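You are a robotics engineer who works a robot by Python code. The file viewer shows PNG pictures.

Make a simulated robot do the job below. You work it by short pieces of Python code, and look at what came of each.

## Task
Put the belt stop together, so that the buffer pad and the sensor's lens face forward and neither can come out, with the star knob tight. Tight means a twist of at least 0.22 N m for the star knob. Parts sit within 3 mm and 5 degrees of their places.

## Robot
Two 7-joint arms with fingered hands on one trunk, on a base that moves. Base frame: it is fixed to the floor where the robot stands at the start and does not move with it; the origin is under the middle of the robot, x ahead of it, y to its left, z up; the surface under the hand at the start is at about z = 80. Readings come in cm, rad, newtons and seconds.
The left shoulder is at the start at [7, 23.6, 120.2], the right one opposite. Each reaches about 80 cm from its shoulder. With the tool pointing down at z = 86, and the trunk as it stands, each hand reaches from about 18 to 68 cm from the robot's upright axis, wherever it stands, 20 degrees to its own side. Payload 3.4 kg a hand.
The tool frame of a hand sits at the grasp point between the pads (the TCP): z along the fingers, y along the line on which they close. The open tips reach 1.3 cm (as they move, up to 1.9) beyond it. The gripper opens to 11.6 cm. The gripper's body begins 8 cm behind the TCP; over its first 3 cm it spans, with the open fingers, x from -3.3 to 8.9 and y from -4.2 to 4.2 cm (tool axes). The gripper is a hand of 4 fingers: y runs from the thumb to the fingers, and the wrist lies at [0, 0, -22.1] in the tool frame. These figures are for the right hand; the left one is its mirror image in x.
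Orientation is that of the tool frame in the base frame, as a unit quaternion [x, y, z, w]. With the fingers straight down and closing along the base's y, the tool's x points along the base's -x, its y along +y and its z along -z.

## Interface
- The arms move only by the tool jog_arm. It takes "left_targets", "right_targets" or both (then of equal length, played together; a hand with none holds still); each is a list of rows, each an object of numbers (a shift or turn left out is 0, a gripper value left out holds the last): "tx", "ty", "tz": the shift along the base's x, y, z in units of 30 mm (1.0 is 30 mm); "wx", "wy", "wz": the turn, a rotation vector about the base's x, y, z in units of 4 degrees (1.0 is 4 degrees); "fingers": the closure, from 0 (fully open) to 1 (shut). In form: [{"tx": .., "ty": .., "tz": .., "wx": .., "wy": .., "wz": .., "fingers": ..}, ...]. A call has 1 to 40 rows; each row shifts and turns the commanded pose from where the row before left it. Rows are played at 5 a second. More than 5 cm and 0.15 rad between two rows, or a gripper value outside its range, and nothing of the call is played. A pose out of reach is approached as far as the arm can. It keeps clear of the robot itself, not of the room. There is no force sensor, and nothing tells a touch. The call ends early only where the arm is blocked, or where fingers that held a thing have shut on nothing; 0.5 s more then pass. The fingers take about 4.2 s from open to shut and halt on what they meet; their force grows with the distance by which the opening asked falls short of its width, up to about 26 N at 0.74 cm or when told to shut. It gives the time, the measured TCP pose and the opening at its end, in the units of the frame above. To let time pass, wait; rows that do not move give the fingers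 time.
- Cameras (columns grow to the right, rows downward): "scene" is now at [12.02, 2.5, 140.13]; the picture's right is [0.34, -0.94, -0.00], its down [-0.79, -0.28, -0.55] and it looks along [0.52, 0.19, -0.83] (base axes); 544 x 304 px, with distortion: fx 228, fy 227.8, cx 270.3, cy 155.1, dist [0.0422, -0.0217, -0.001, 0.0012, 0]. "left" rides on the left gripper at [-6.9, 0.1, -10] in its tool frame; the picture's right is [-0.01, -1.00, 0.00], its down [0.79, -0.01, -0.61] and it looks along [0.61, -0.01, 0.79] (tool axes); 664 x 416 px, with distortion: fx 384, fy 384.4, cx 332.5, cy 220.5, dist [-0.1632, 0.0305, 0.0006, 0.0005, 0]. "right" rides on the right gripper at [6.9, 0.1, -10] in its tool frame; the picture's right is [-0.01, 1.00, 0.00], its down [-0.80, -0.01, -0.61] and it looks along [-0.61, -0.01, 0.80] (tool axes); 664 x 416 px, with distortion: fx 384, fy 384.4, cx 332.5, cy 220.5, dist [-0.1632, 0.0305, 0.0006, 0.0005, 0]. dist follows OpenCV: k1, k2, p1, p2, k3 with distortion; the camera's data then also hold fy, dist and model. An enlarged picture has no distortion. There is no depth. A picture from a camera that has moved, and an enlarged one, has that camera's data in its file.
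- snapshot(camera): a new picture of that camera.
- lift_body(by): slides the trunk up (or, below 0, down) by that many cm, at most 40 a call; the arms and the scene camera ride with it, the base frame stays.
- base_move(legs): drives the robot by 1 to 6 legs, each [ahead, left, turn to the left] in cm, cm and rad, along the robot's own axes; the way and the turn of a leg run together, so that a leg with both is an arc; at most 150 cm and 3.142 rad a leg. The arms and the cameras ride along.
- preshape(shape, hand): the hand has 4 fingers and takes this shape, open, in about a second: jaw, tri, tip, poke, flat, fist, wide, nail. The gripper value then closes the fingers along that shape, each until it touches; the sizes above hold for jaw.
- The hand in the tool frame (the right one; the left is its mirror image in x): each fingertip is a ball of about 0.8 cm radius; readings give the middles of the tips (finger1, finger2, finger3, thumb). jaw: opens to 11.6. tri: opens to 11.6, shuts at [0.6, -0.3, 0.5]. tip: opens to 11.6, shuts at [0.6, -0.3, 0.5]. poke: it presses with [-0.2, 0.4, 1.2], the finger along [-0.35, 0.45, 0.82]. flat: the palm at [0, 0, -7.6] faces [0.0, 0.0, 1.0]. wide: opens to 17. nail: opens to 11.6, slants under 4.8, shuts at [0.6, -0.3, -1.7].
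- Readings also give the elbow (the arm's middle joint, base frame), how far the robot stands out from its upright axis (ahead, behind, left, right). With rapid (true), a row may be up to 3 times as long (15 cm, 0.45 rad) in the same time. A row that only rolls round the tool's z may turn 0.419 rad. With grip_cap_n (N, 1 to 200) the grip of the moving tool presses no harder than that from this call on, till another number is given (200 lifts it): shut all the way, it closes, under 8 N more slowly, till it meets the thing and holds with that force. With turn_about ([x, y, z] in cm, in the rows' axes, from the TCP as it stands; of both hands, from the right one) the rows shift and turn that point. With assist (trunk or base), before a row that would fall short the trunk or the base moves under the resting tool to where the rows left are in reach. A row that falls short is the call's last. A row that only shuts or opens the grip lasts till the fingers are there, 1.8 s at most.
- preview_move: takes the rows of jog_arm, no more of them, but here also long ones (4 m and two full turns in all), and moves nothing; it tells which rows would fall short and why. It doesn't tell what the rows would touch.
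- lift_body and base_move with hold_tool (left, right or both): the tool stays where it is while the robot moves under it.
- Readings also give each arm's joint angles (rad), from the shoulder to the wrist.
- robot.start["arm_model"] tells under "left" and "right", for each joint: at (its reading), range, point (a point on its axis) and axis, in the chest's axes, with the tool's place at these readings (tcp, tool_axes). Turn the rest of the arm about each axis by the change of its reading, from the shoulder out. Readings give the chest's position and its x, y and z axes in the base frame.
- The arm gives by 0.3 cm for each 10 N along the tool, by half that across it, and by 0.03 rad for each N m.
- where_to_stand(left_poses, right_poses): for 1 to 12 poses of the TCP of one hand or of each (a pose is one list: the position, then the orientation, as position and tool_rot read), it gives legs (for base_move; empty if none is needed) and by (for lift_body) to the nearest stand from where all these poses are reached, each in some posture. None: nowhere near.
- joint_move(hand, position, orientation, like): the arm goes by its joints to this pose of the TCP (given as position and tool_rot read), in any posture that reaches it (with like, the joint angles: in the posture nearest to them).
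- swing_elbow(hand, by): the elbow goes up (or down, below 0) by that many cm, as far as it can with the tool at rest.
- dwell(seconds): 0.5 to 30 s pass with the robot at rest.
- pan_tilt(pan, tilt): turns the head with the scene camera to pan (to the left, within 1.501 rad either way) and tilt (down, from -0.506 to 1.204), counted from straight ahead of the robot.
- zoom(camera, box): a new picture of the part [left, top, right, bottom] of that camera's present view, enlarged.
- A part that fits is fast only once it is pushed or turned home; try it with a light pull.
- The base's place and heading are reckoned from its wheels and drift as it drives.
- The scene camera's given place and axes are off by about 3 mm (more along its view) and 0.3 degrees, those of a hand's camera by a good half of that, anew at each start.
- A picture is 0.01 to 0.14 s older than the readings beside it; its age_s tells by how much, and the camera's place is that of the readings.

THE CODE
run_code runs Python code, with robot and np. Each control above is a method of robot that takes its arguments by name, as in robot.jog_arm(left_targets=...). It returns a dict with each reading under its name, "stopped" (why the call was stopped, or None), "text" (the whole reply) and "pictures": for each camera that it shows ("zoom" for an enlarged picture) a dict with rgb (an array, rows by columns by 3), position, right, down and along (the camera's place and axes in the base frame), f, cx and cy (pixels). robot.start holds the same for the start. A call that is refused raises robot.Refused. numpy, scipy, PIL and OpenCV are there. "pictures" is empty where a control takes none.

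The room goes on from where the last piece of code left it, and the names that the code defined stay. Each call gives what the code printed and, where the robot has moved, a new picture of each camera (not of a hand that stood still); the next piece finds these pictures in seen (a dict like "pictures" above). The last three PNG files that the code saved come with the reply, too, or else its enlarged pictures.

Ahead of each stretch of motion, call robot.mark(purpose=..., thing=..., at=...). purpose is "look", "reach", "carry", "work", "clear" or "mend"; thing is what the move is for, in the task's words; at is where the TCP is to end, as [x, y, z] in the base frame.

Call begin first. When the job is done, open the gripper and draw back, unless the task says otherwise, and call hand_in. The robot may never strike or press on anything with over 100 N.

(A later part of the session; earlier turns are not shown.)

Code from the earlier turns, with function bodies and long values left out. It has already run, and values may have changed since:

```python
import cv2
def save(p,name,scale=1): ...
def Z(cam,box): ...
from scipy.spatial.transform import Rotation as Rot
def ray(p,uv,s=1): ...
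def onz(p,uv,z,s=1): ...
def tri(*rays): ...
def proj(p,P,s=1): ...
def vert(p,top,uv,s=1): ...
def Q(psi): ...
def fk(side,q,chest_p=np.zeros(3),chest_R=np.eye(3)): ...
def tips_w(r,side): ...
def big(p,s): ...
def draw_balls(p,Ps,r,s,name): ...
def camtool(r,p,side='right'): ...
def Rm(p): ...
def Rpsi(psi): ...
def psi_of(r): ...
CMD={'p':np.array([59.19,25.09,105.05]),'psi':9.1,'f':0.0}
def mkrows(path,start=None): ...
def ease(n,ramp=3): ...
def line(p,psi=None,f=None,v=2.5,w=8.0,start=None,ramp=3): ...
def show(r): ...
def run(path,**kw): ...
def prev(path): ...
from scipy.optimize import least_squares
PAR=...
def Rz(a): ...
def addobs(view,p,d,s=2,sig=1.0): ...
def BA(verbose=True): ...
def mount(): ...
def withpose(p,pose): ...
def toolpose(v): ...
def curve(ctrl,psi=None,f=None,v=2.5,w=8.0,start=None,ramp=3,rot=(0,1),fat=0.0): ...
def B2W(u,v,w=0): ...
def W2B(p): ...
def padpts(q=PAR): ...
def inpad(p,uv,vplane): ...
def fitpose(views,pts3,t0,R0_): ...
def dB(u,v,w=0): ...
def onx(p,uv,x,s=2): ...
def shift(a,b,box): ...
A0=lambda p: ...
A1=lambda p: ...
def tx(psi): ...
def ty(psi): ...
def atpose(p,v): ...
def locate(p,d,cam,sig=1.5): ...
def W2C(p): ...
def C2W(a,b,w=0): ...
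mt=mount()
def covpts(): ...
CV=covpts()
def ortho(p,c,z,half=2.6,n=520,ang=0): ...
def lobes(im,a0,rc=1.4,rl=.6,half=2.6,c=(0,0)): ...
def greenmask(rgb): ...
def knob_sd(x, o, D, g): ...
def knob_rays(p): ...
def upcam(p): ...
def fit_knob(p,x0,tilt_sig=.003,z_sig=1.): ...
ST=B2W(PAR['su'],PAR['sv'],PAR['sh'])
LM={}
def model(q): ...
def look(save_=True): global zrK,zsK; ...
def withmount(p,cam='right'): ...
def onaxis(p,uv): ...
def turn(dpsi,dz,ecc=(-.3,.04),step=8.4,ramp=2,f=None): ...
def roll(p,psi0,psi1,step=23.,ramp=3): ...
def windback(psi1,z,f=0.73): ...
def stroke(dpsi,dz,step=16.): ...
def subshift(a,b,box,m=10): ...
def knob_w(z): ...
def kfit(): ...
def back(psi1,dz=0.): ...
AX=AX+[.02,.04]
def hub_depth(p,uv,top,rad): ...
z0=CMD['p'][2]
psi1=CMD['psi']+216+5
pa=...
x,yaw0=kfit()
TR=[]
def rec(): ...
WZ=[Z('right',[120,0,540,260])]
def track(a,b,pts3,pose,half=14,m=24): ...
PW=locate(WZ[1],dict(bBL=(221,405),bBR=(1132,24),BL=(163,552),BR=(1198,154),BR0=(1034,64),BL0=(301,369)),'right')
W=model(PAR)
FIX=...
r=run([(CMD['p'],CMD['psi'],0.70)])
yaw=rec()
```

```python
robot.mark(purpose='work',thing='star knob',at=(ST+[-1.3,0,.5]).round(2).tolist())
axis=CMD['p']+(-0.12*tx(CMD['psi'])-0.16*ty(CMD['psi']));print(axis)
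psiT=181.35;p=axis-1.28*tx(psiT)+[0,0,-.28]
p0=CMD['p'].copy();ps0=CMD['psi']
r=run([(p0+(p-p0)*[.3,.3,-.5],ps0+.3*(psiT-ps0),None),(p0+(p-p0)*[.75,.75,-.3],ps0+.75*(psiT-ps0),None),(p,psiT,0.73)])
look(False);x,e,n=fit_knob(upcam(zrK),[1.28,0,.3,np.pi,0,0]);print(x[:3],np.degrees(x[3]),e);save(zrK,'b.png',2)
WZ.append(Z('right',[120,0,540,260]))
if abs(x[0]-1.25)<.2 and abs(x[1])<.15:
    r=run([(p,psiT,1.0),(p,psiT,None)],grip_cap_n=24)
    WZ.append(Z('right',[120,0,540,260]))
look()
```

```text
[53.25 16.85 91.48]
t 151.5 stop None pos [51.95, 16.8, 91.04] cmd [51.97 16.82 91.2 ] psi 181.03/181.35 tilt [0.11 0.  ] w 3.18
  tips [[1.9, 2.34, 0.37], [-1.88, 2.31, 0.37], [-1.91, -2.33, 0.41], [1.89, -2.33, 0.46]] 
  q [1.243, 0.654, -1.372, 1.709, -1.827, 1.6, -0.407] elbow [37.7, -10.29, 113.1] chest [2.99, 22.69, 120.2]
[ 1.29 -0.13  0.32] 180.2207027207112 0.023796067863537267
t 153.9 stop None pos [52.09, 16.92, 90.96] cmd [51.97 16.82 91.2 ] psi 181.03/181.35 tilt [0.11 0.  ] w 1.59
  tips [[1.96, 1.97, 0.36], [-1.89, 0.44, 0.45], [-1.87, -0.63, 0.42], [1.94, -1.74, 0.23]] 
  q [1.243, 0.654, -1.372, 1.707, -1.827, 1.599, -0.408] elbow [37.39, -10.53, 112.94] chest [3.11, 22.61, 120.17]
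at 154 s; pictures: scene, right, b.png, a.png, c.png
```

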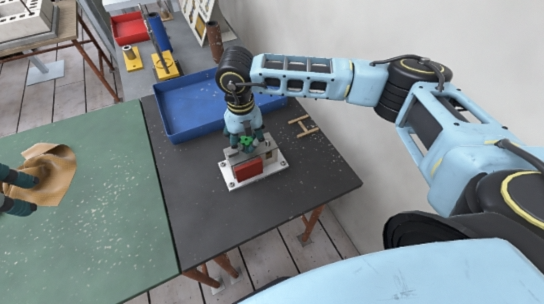

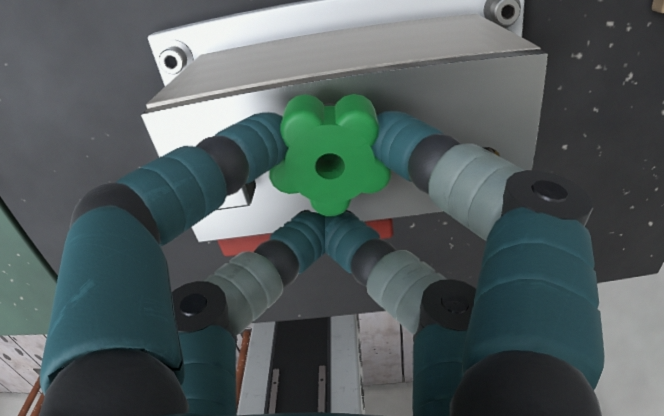

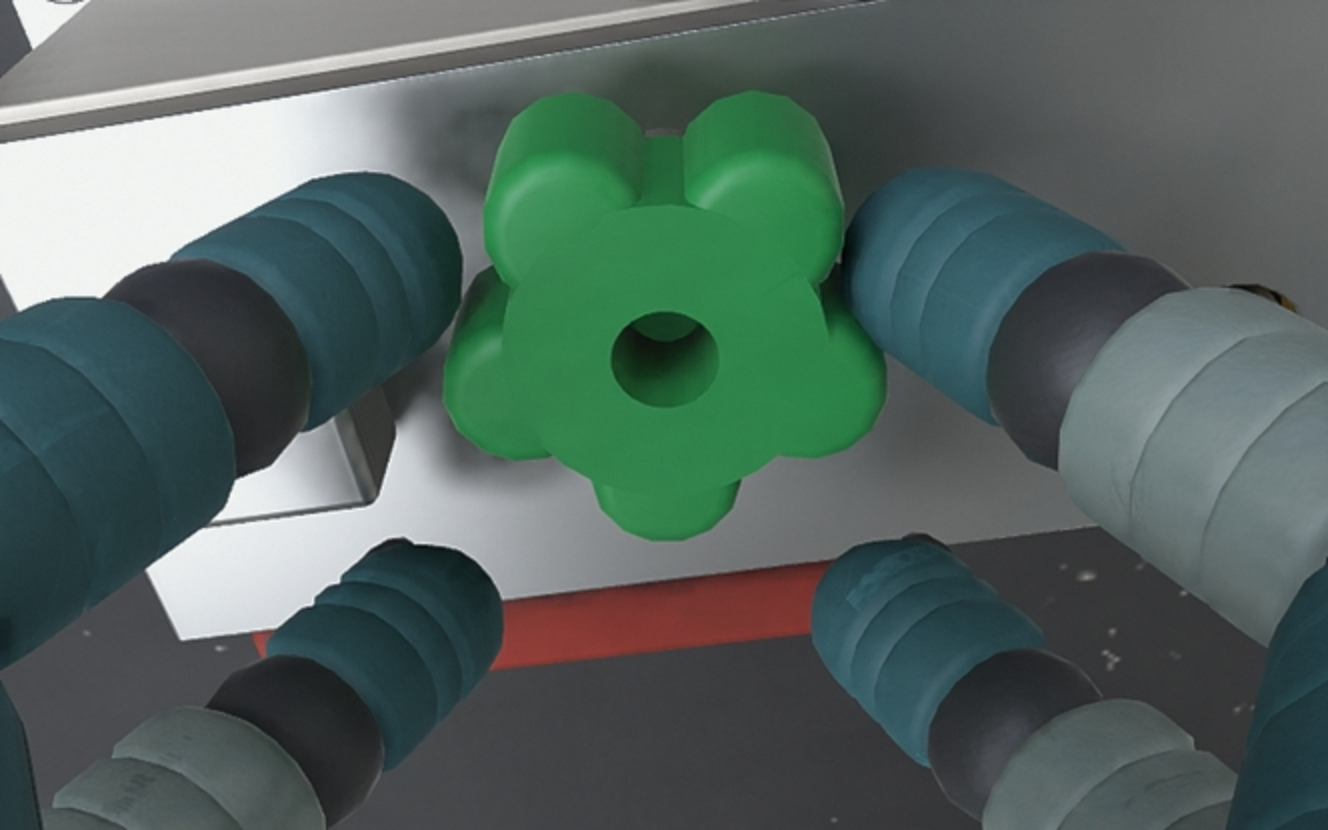

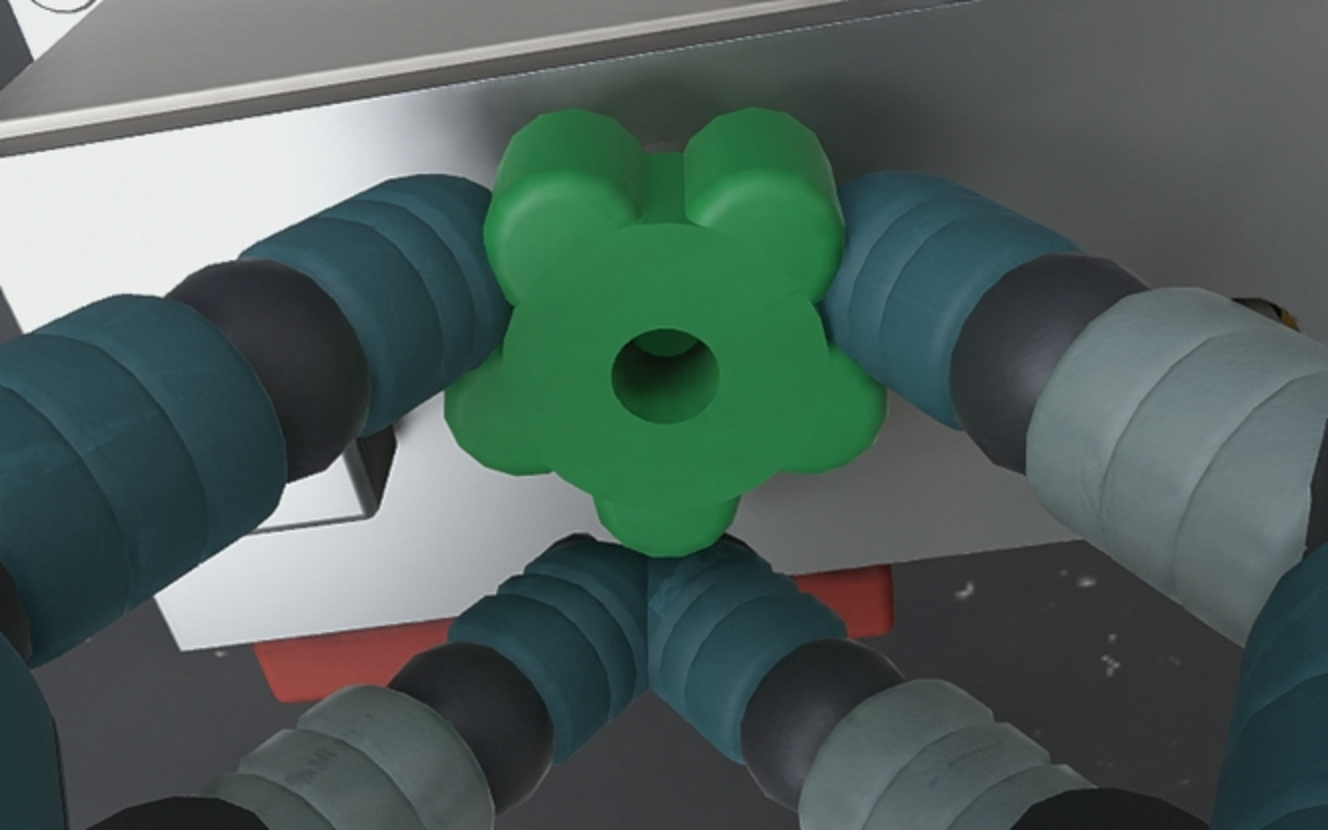

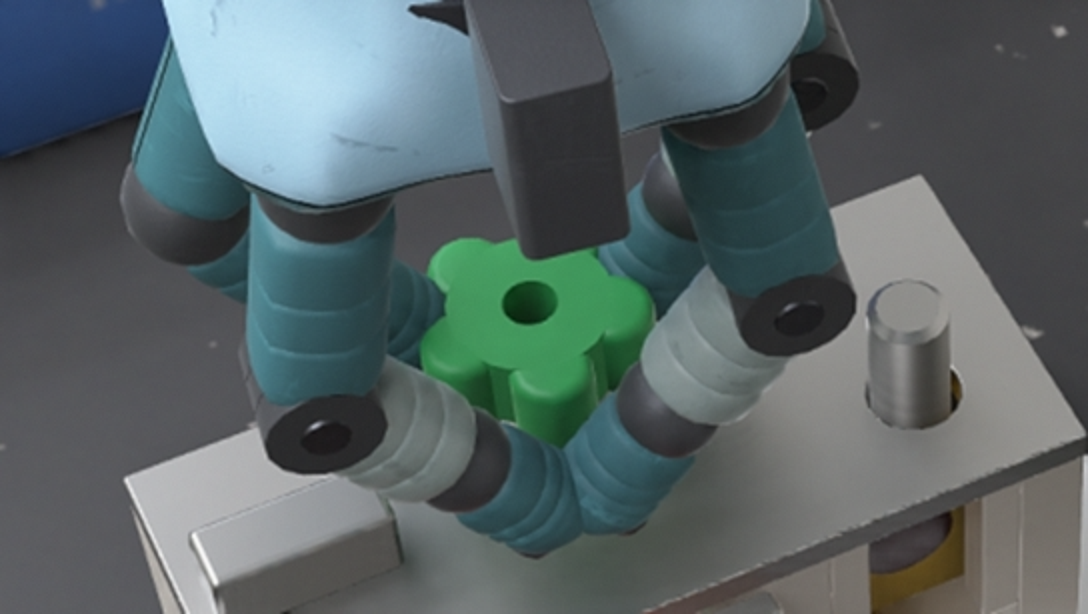

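```python
def rec2():
    x,e,n=fit_knob(upcam(zrK),[1.2,-.1,.35,np.pi+.05,0,0],z_sig=.05);yaw=np.degrees(x[3])-180;ps=psi_of(r)[0]
    pc=psi_of({'right_tool_rot':Rot.from_matrix(Rm(withmount(zrK))@mt[1].T).as_quat()})[0]
    Rk=fk('right',r['right_joint angles'],np.zeros(3),Rz(9.17))[1];pj=psi_of({'right_tool_rot':Rot.from_matrix(Rk).as_quat()})[0]
    print('knob',x[:3],'yaw %.1f e %.3f'%(yaw,e),'lag %.2f %.2f %.2f'%(ps-CMD['psi'],pc-CMD['psi'],pj-CMD['psi']),'knob angle %.1f'%(ps+yaw))
rec2()
r=run(turn(-10,0,ecc=(1.22,.1),step=3));look();rec2();WZ.append(Z('right',[120,0,540,260]))
```

```text
knob [ 1.19 -0.13  0.4 ] yaw -0.1 e 0.024 lag -0.32 -0.22 -0.17 knob angle 180.9
t 155.3 stop None pos [52.18, 17.06, 90.99] cmd [52.01 17.03 91.2 ] psi 171.62/171.35 tilt [0.35 0.09] w 1.6
  tips [[1.96, 1.97, 0.36], [-1.89, 0.44, 0.45], [-1.87, -0.63, 0.42], [1.84, -1.69, 0.35]] 
  q [1.236, 0.644, -1.361, 1.698, -1.834, 1.609, -0.241] elbow [37.57, -9.79, 113.11] chest [3.14, 22.57, 120.17]
knob [ 1.16 -0.15  0.39] yaw 2.0 e 0.024 lag 0.27 0.18 0.13 knob angle 173.6
at 155 s; pictures: scene, right, a.png, c.png
```

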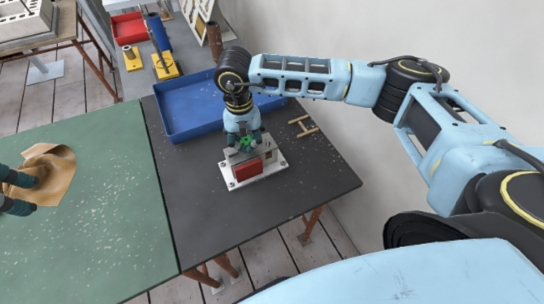

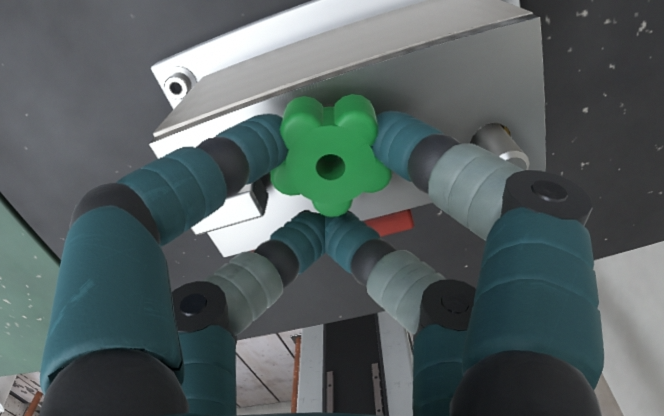

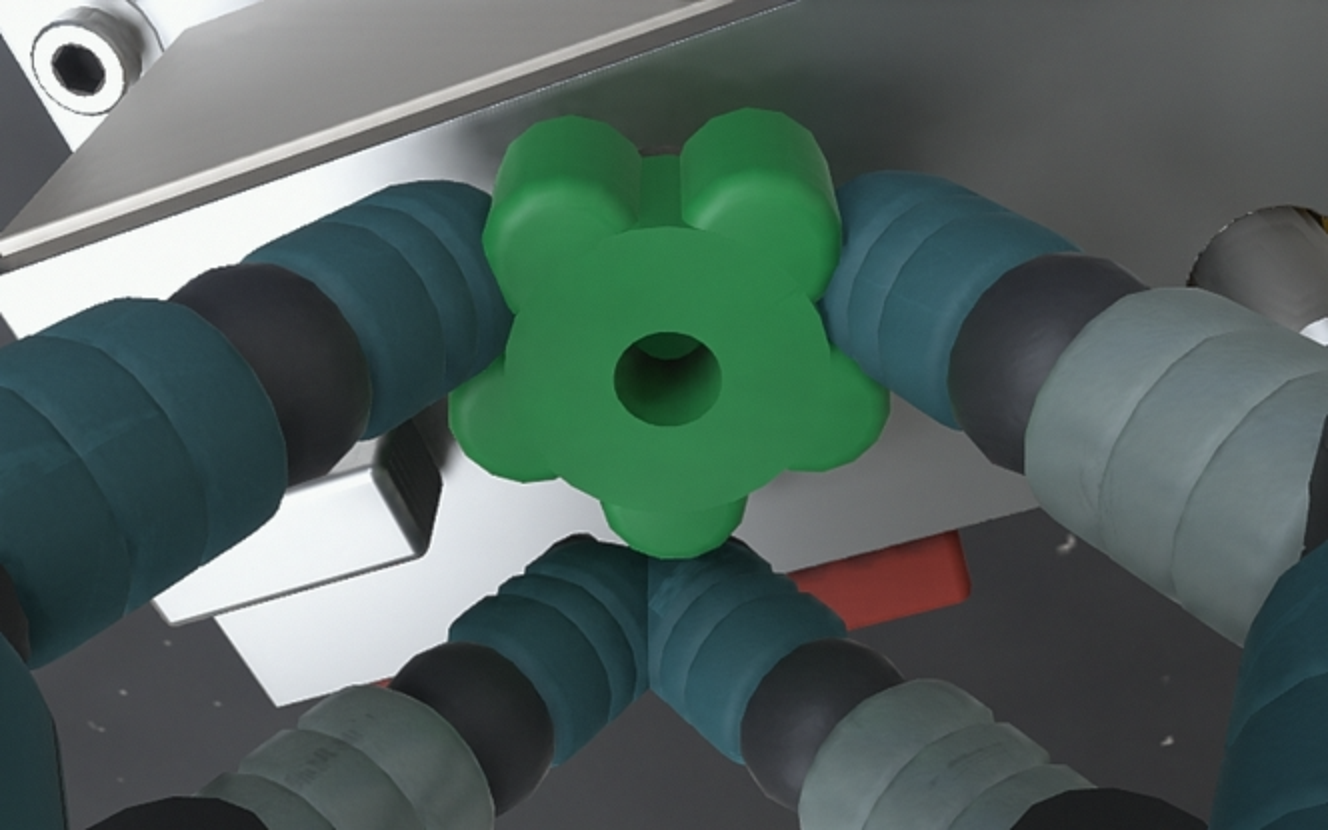

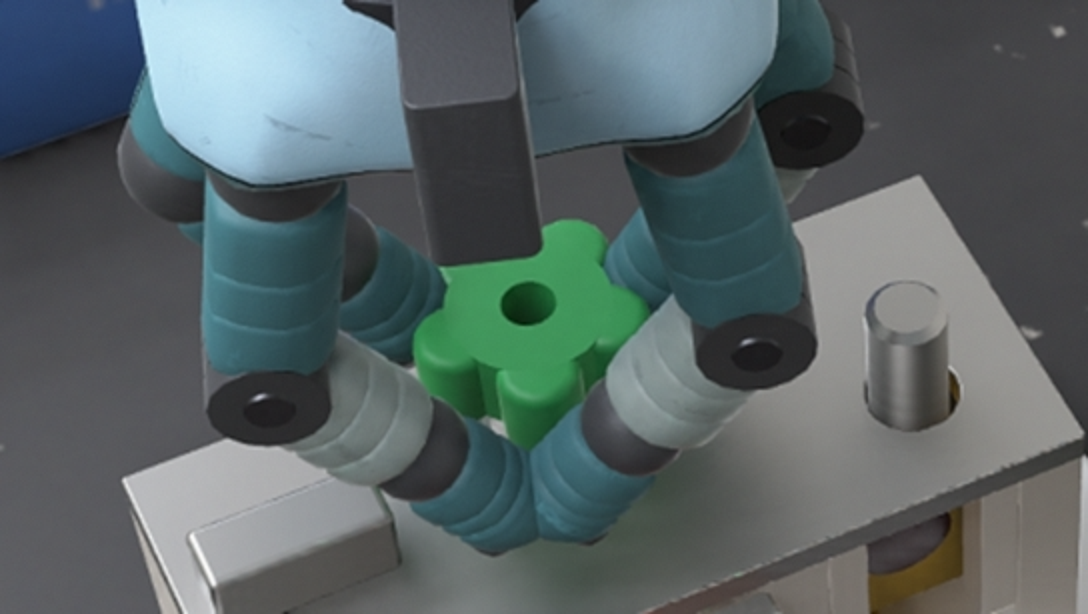

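```python
r=run(turn(-9,0,ecc=(1.2,.12),step=3));look();rec2();WZ.append(Z('right',[120,0,540,260]));save(WZ[-1],'b.png',2)
```

```text
t 156.7 stop None pos [52.2, 17.33, 91.04] cmd [52.07 17.21 91.2 ] psi 162.86/162.35 tilt [ 0.23 -0.03] w 1.6
  tips [[1.96, 1.97, 0.36], [-1.89, 0.44, 0.45], [-1.87, -0.63, 0.42], [1.84, -1.69, 0.35]] 
  q [1.227, 0.639, -1.351, 1.695, -1.841, 1.613, -0.091] elbow [37.92, -9.59, 112.64] chest [3.14, 22.61, 120.17]
knob [ 1.15 -0.12  0.4 ] yaw 2.9 e 0.023 lag 0.51 0.46 0.47 knob angle 165.8
at 157 s; pictures: scene, right, a.png, c.png, b.png
```

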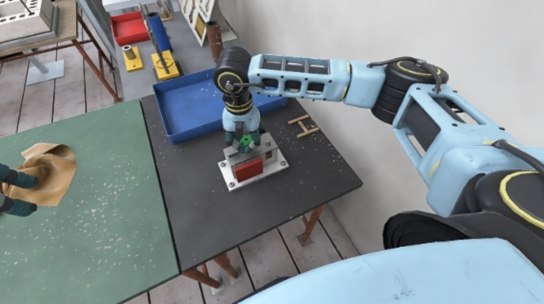

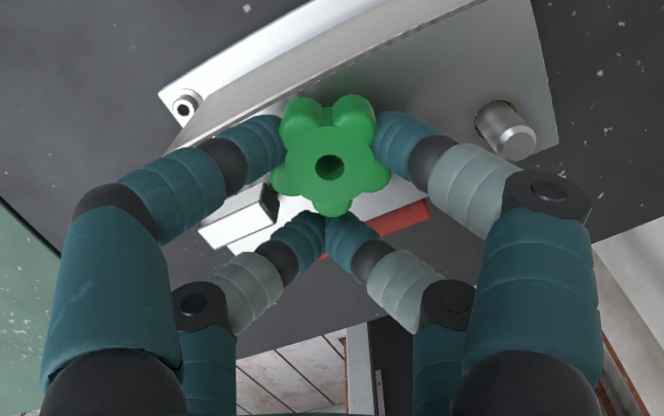

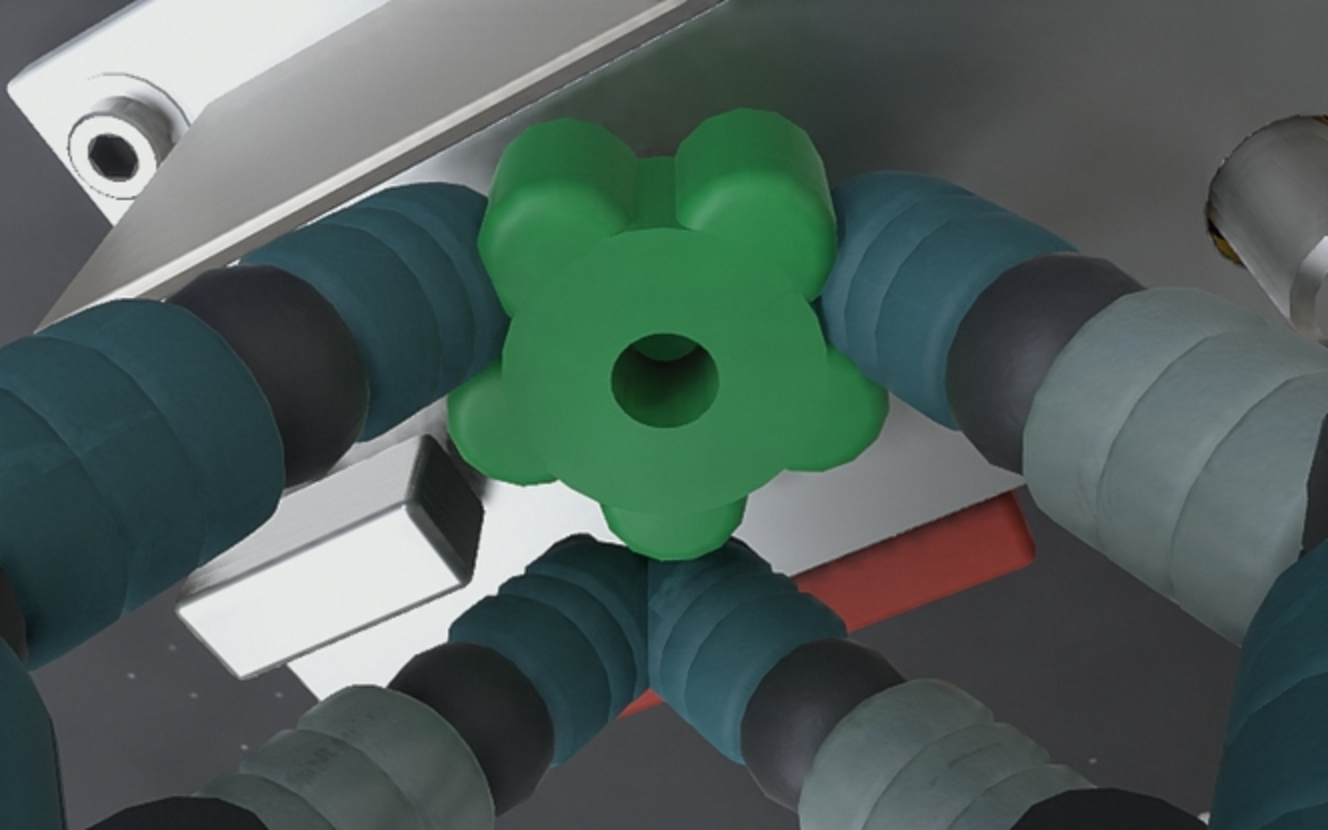

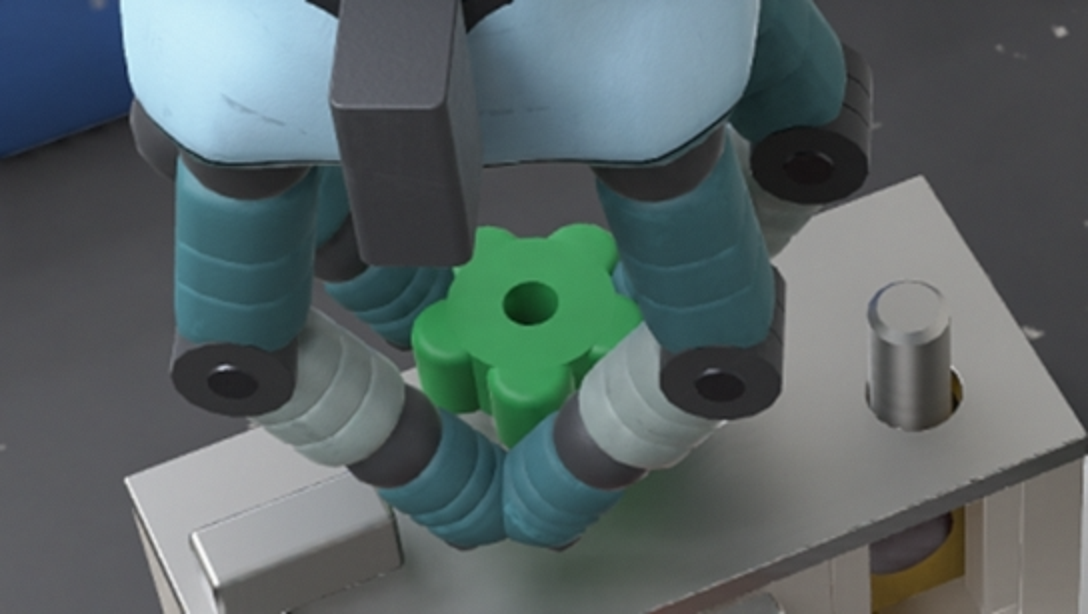

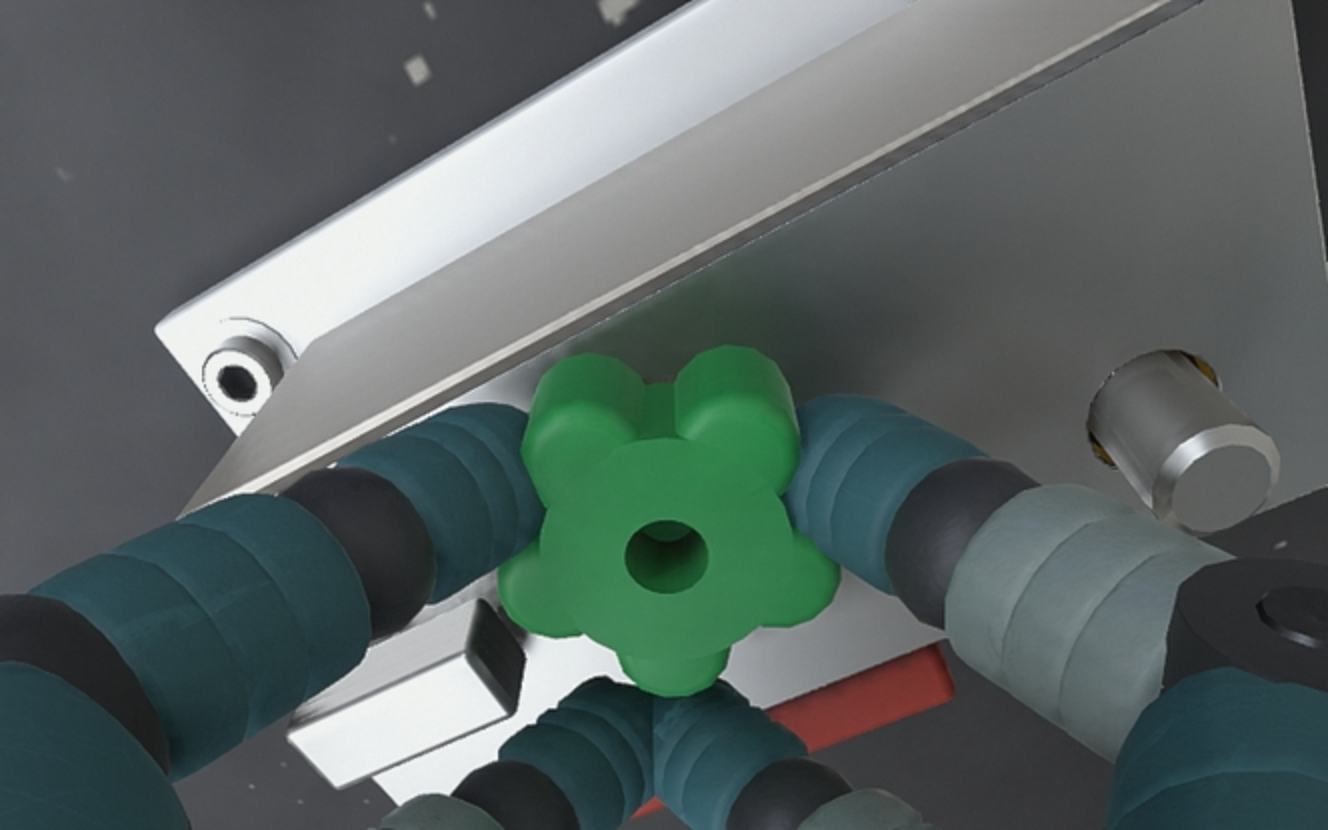

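```python
end=np.array([54.,13.,105.])
robot.mark(purpose='clear',thing='star knob',at=end.tolist())
p0=CMD['p'].copy();ps=CMD['psi']
pa=[(p0+[0,0,.12],ps,0.72),(p0+[0,0,.3],ps,None),(p0+[0,0,.45],ps,None),(p0+[0,0,.6],ps,None),(p0+[0,0,.8],ps,None),(p0+[0,0,1.2],ps,None)]
st={'p':pa[-1][0],'psi':ps,'f':.72}
pa+=curve([st['p']+[0,0,8],end],ps,f=0.0,fat=0.25,start=st,v=2.5)
r=run(pa,grip_cap_n=200)
r=robot.dwell(seconds=1.5);show(r)
zf1=Z('scene',[213,128,295,192]);zf2=Z('right',[60,0,520,230]);zf3=Z('scene',[150,50,370,220])
save(zf1,'a.png',2);save(zf2,'b.png',2);save(zf3,'c.png',2)
```

```text
t 160.0 stop None pos [54.08, 12.9, 104.95] cmd [ 54.  13. 105.] psi 162.17/162.35 tilt [ 0.23 -0.04] w 11.58
  tips [[1.92, 6.54, 0.51], [-1.86, 6.56, 0.46], [-1.87, -6.5, 0.55], [1.8, -6.64, 0.49]] 
  q [1.517, 0.731, -1.281, 1.676, -1.583, 1.827, -0.162] elbow [37.78, -11.82, 119.42] chest [2.94, 22.66, 119.89]
t 161.5 stop None pos [54.08, 12.94, 104.96] cmd [ 54.  13. 105.] psi 162.05/162.35 tilt [ 0.23 -0.04] w 11.58
  tips [[1.92, 6.54, 0.51], [-1.86, 6.56, 0.46], [-1.87, -6.5, 0.55], [1.8, -6.64, 0.49]] 
  q [1.517, 0.73, -1.281, 1.674, -1.583, 1.827, -0.162] elbow [37.78, -11.82, 119.42] chest [2.94, 22.66, 119.89]
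at 162 s; pictures: scene, right, a.png, b.png, c.png
```

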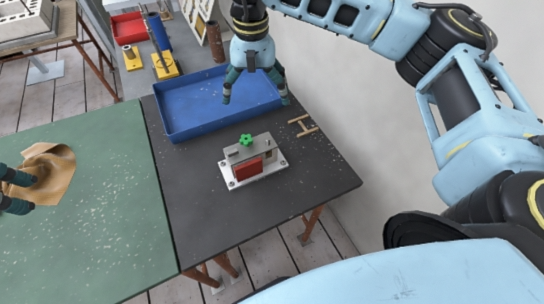

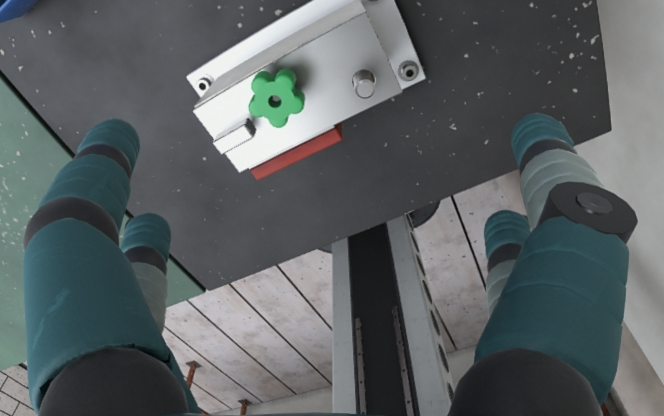

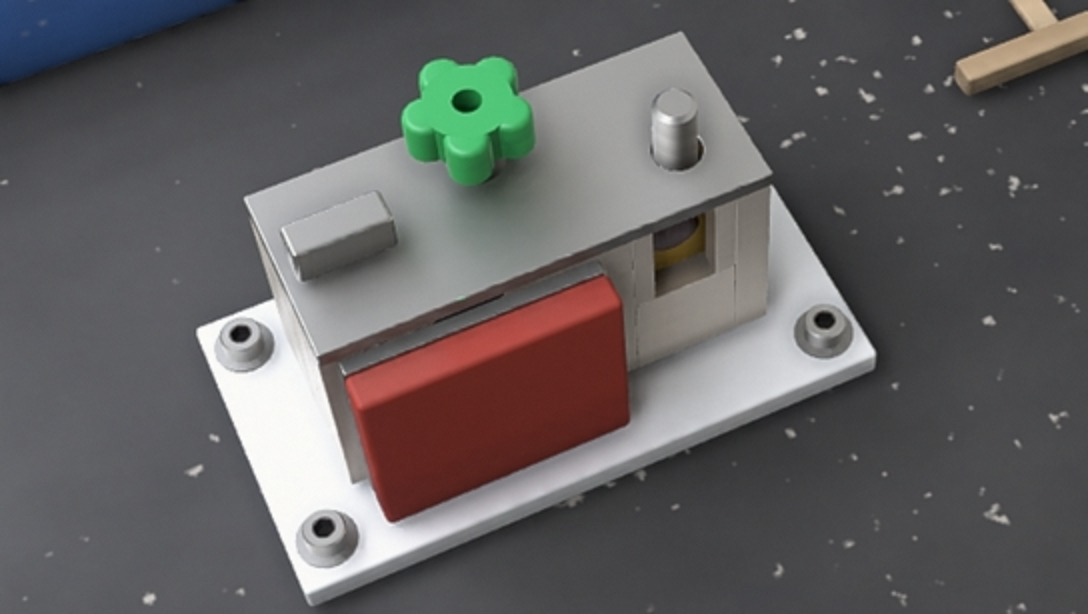

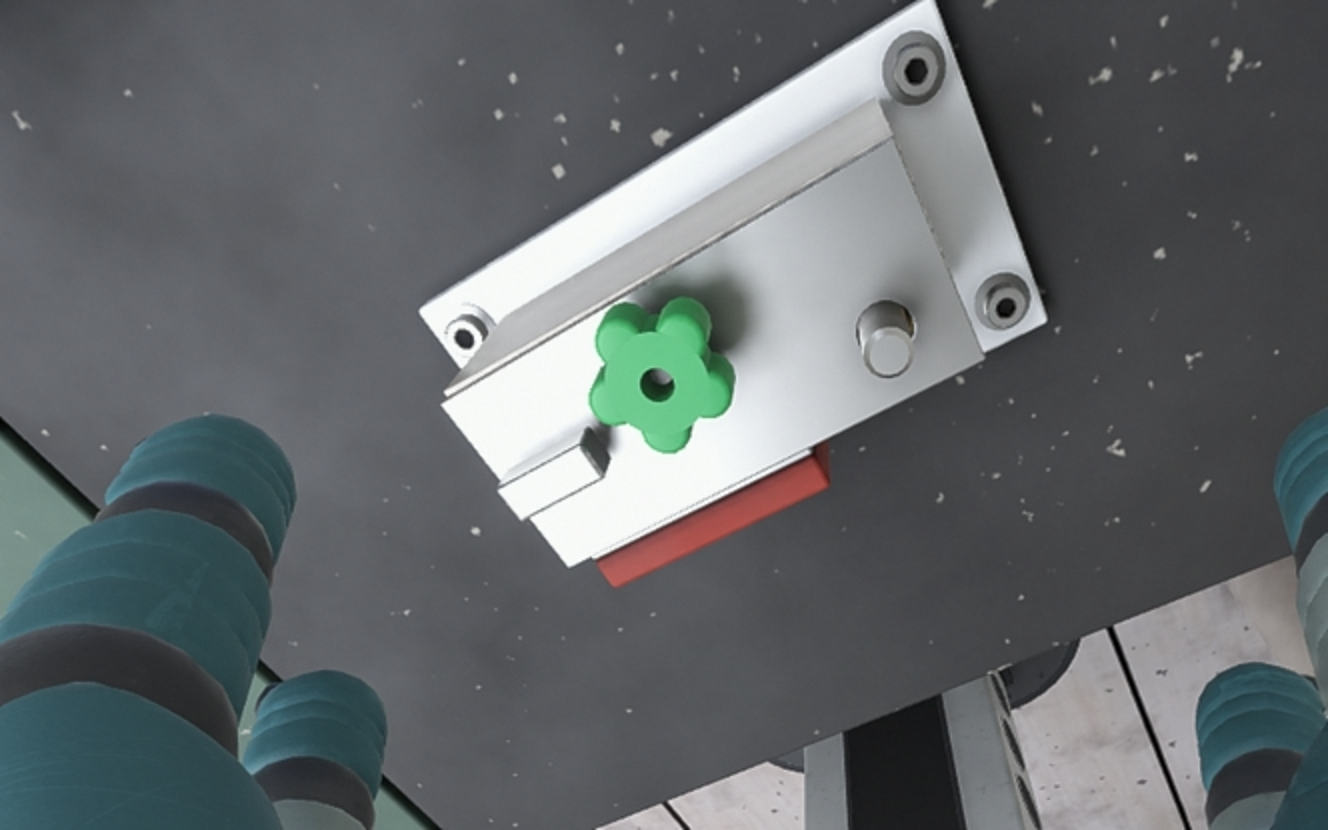

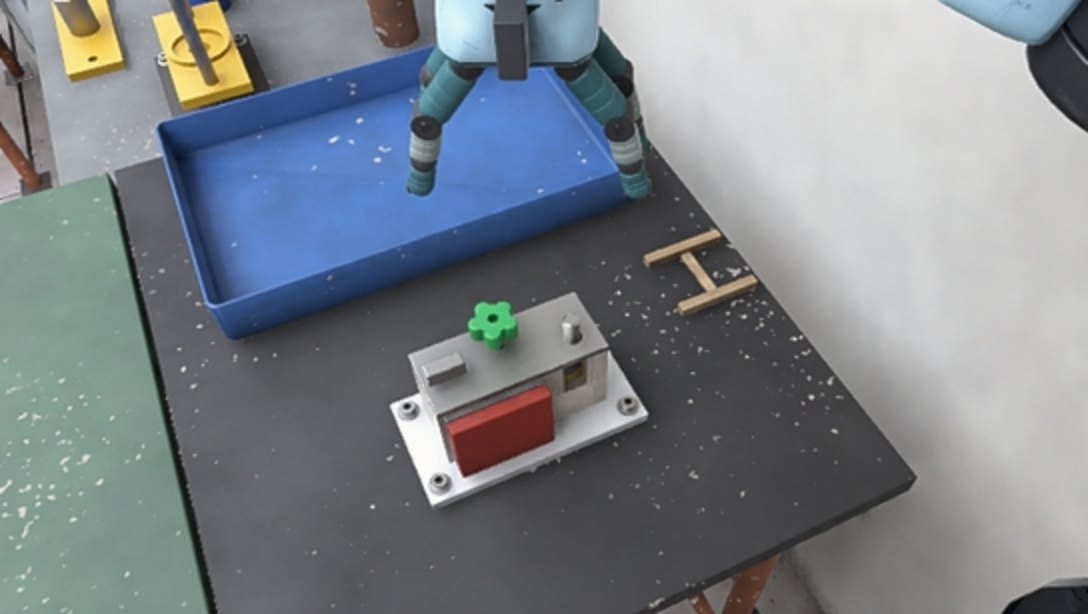

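```python
PF=locate(zf2,dict(bBL=(464,340),bBR=(916,70),bFR=(1006,307),BR0=(878,97)),'right')
SF=locate(zf1,dict(bBL=(239,333),bFL=(323,527),bFR=(825,319),FR0=(766,314),FL0=(353,483)),'scene')
tc,Rc=fitpose([(withpose(zf2,PF),dict(cFR=(442,405),cNR=(893,139),cNL=(986,358),cFL=(568,568))),(withpose(zf1,SF),dict(cFR=(243,197),cNR=(680,31),cNL=(773,175),cFL=(318,357)))],CV,B2W(3,0,.6),Rz(99.15))
print('cover centre',W2B(tc),'nominal [2.98 0 0.6]')
kt,e=tri(ray(withpose(zf2,PF),(657,385),2),ray(withpose(zf1,SF),(466,100),2));print('knob top',W2B(kt),e)
zq=Z('right',[220,55,332,140]);x,e,n=fit_knob(withpose(zq,PF),np.r_[kt,np.radians(166),0,0],z_sig=.05);print('knob angle',np.degrees(x[3]),e)
```

```text
locate rms 1.077033224681391 [ 0.67  0.58 -0.12  0.42 -0.76  0.22]
locate rms 0.47895089372960137 [ 0.03 -0.1  -0.22 -0.11  0.18  0.1 ]
rms 0.8132286416024943 rot [ 0.08 -0.43  0.52]
cover centre [2.88 0.04 0.58] nominal [2.98 0 0.6]
knob top [4.19 0.54 3.35] [0.002, 0.002]
knob angle 166.34117895734198 0.016968891366965187
at 162 s; pictures: 268_zoom.png
```

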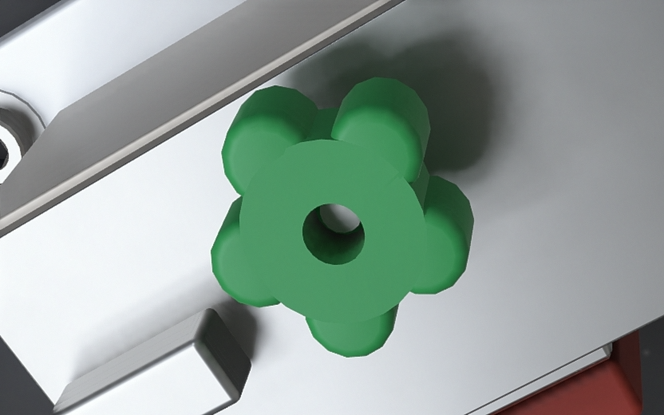

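Request:
hand_in()

```text
Handed in.
```

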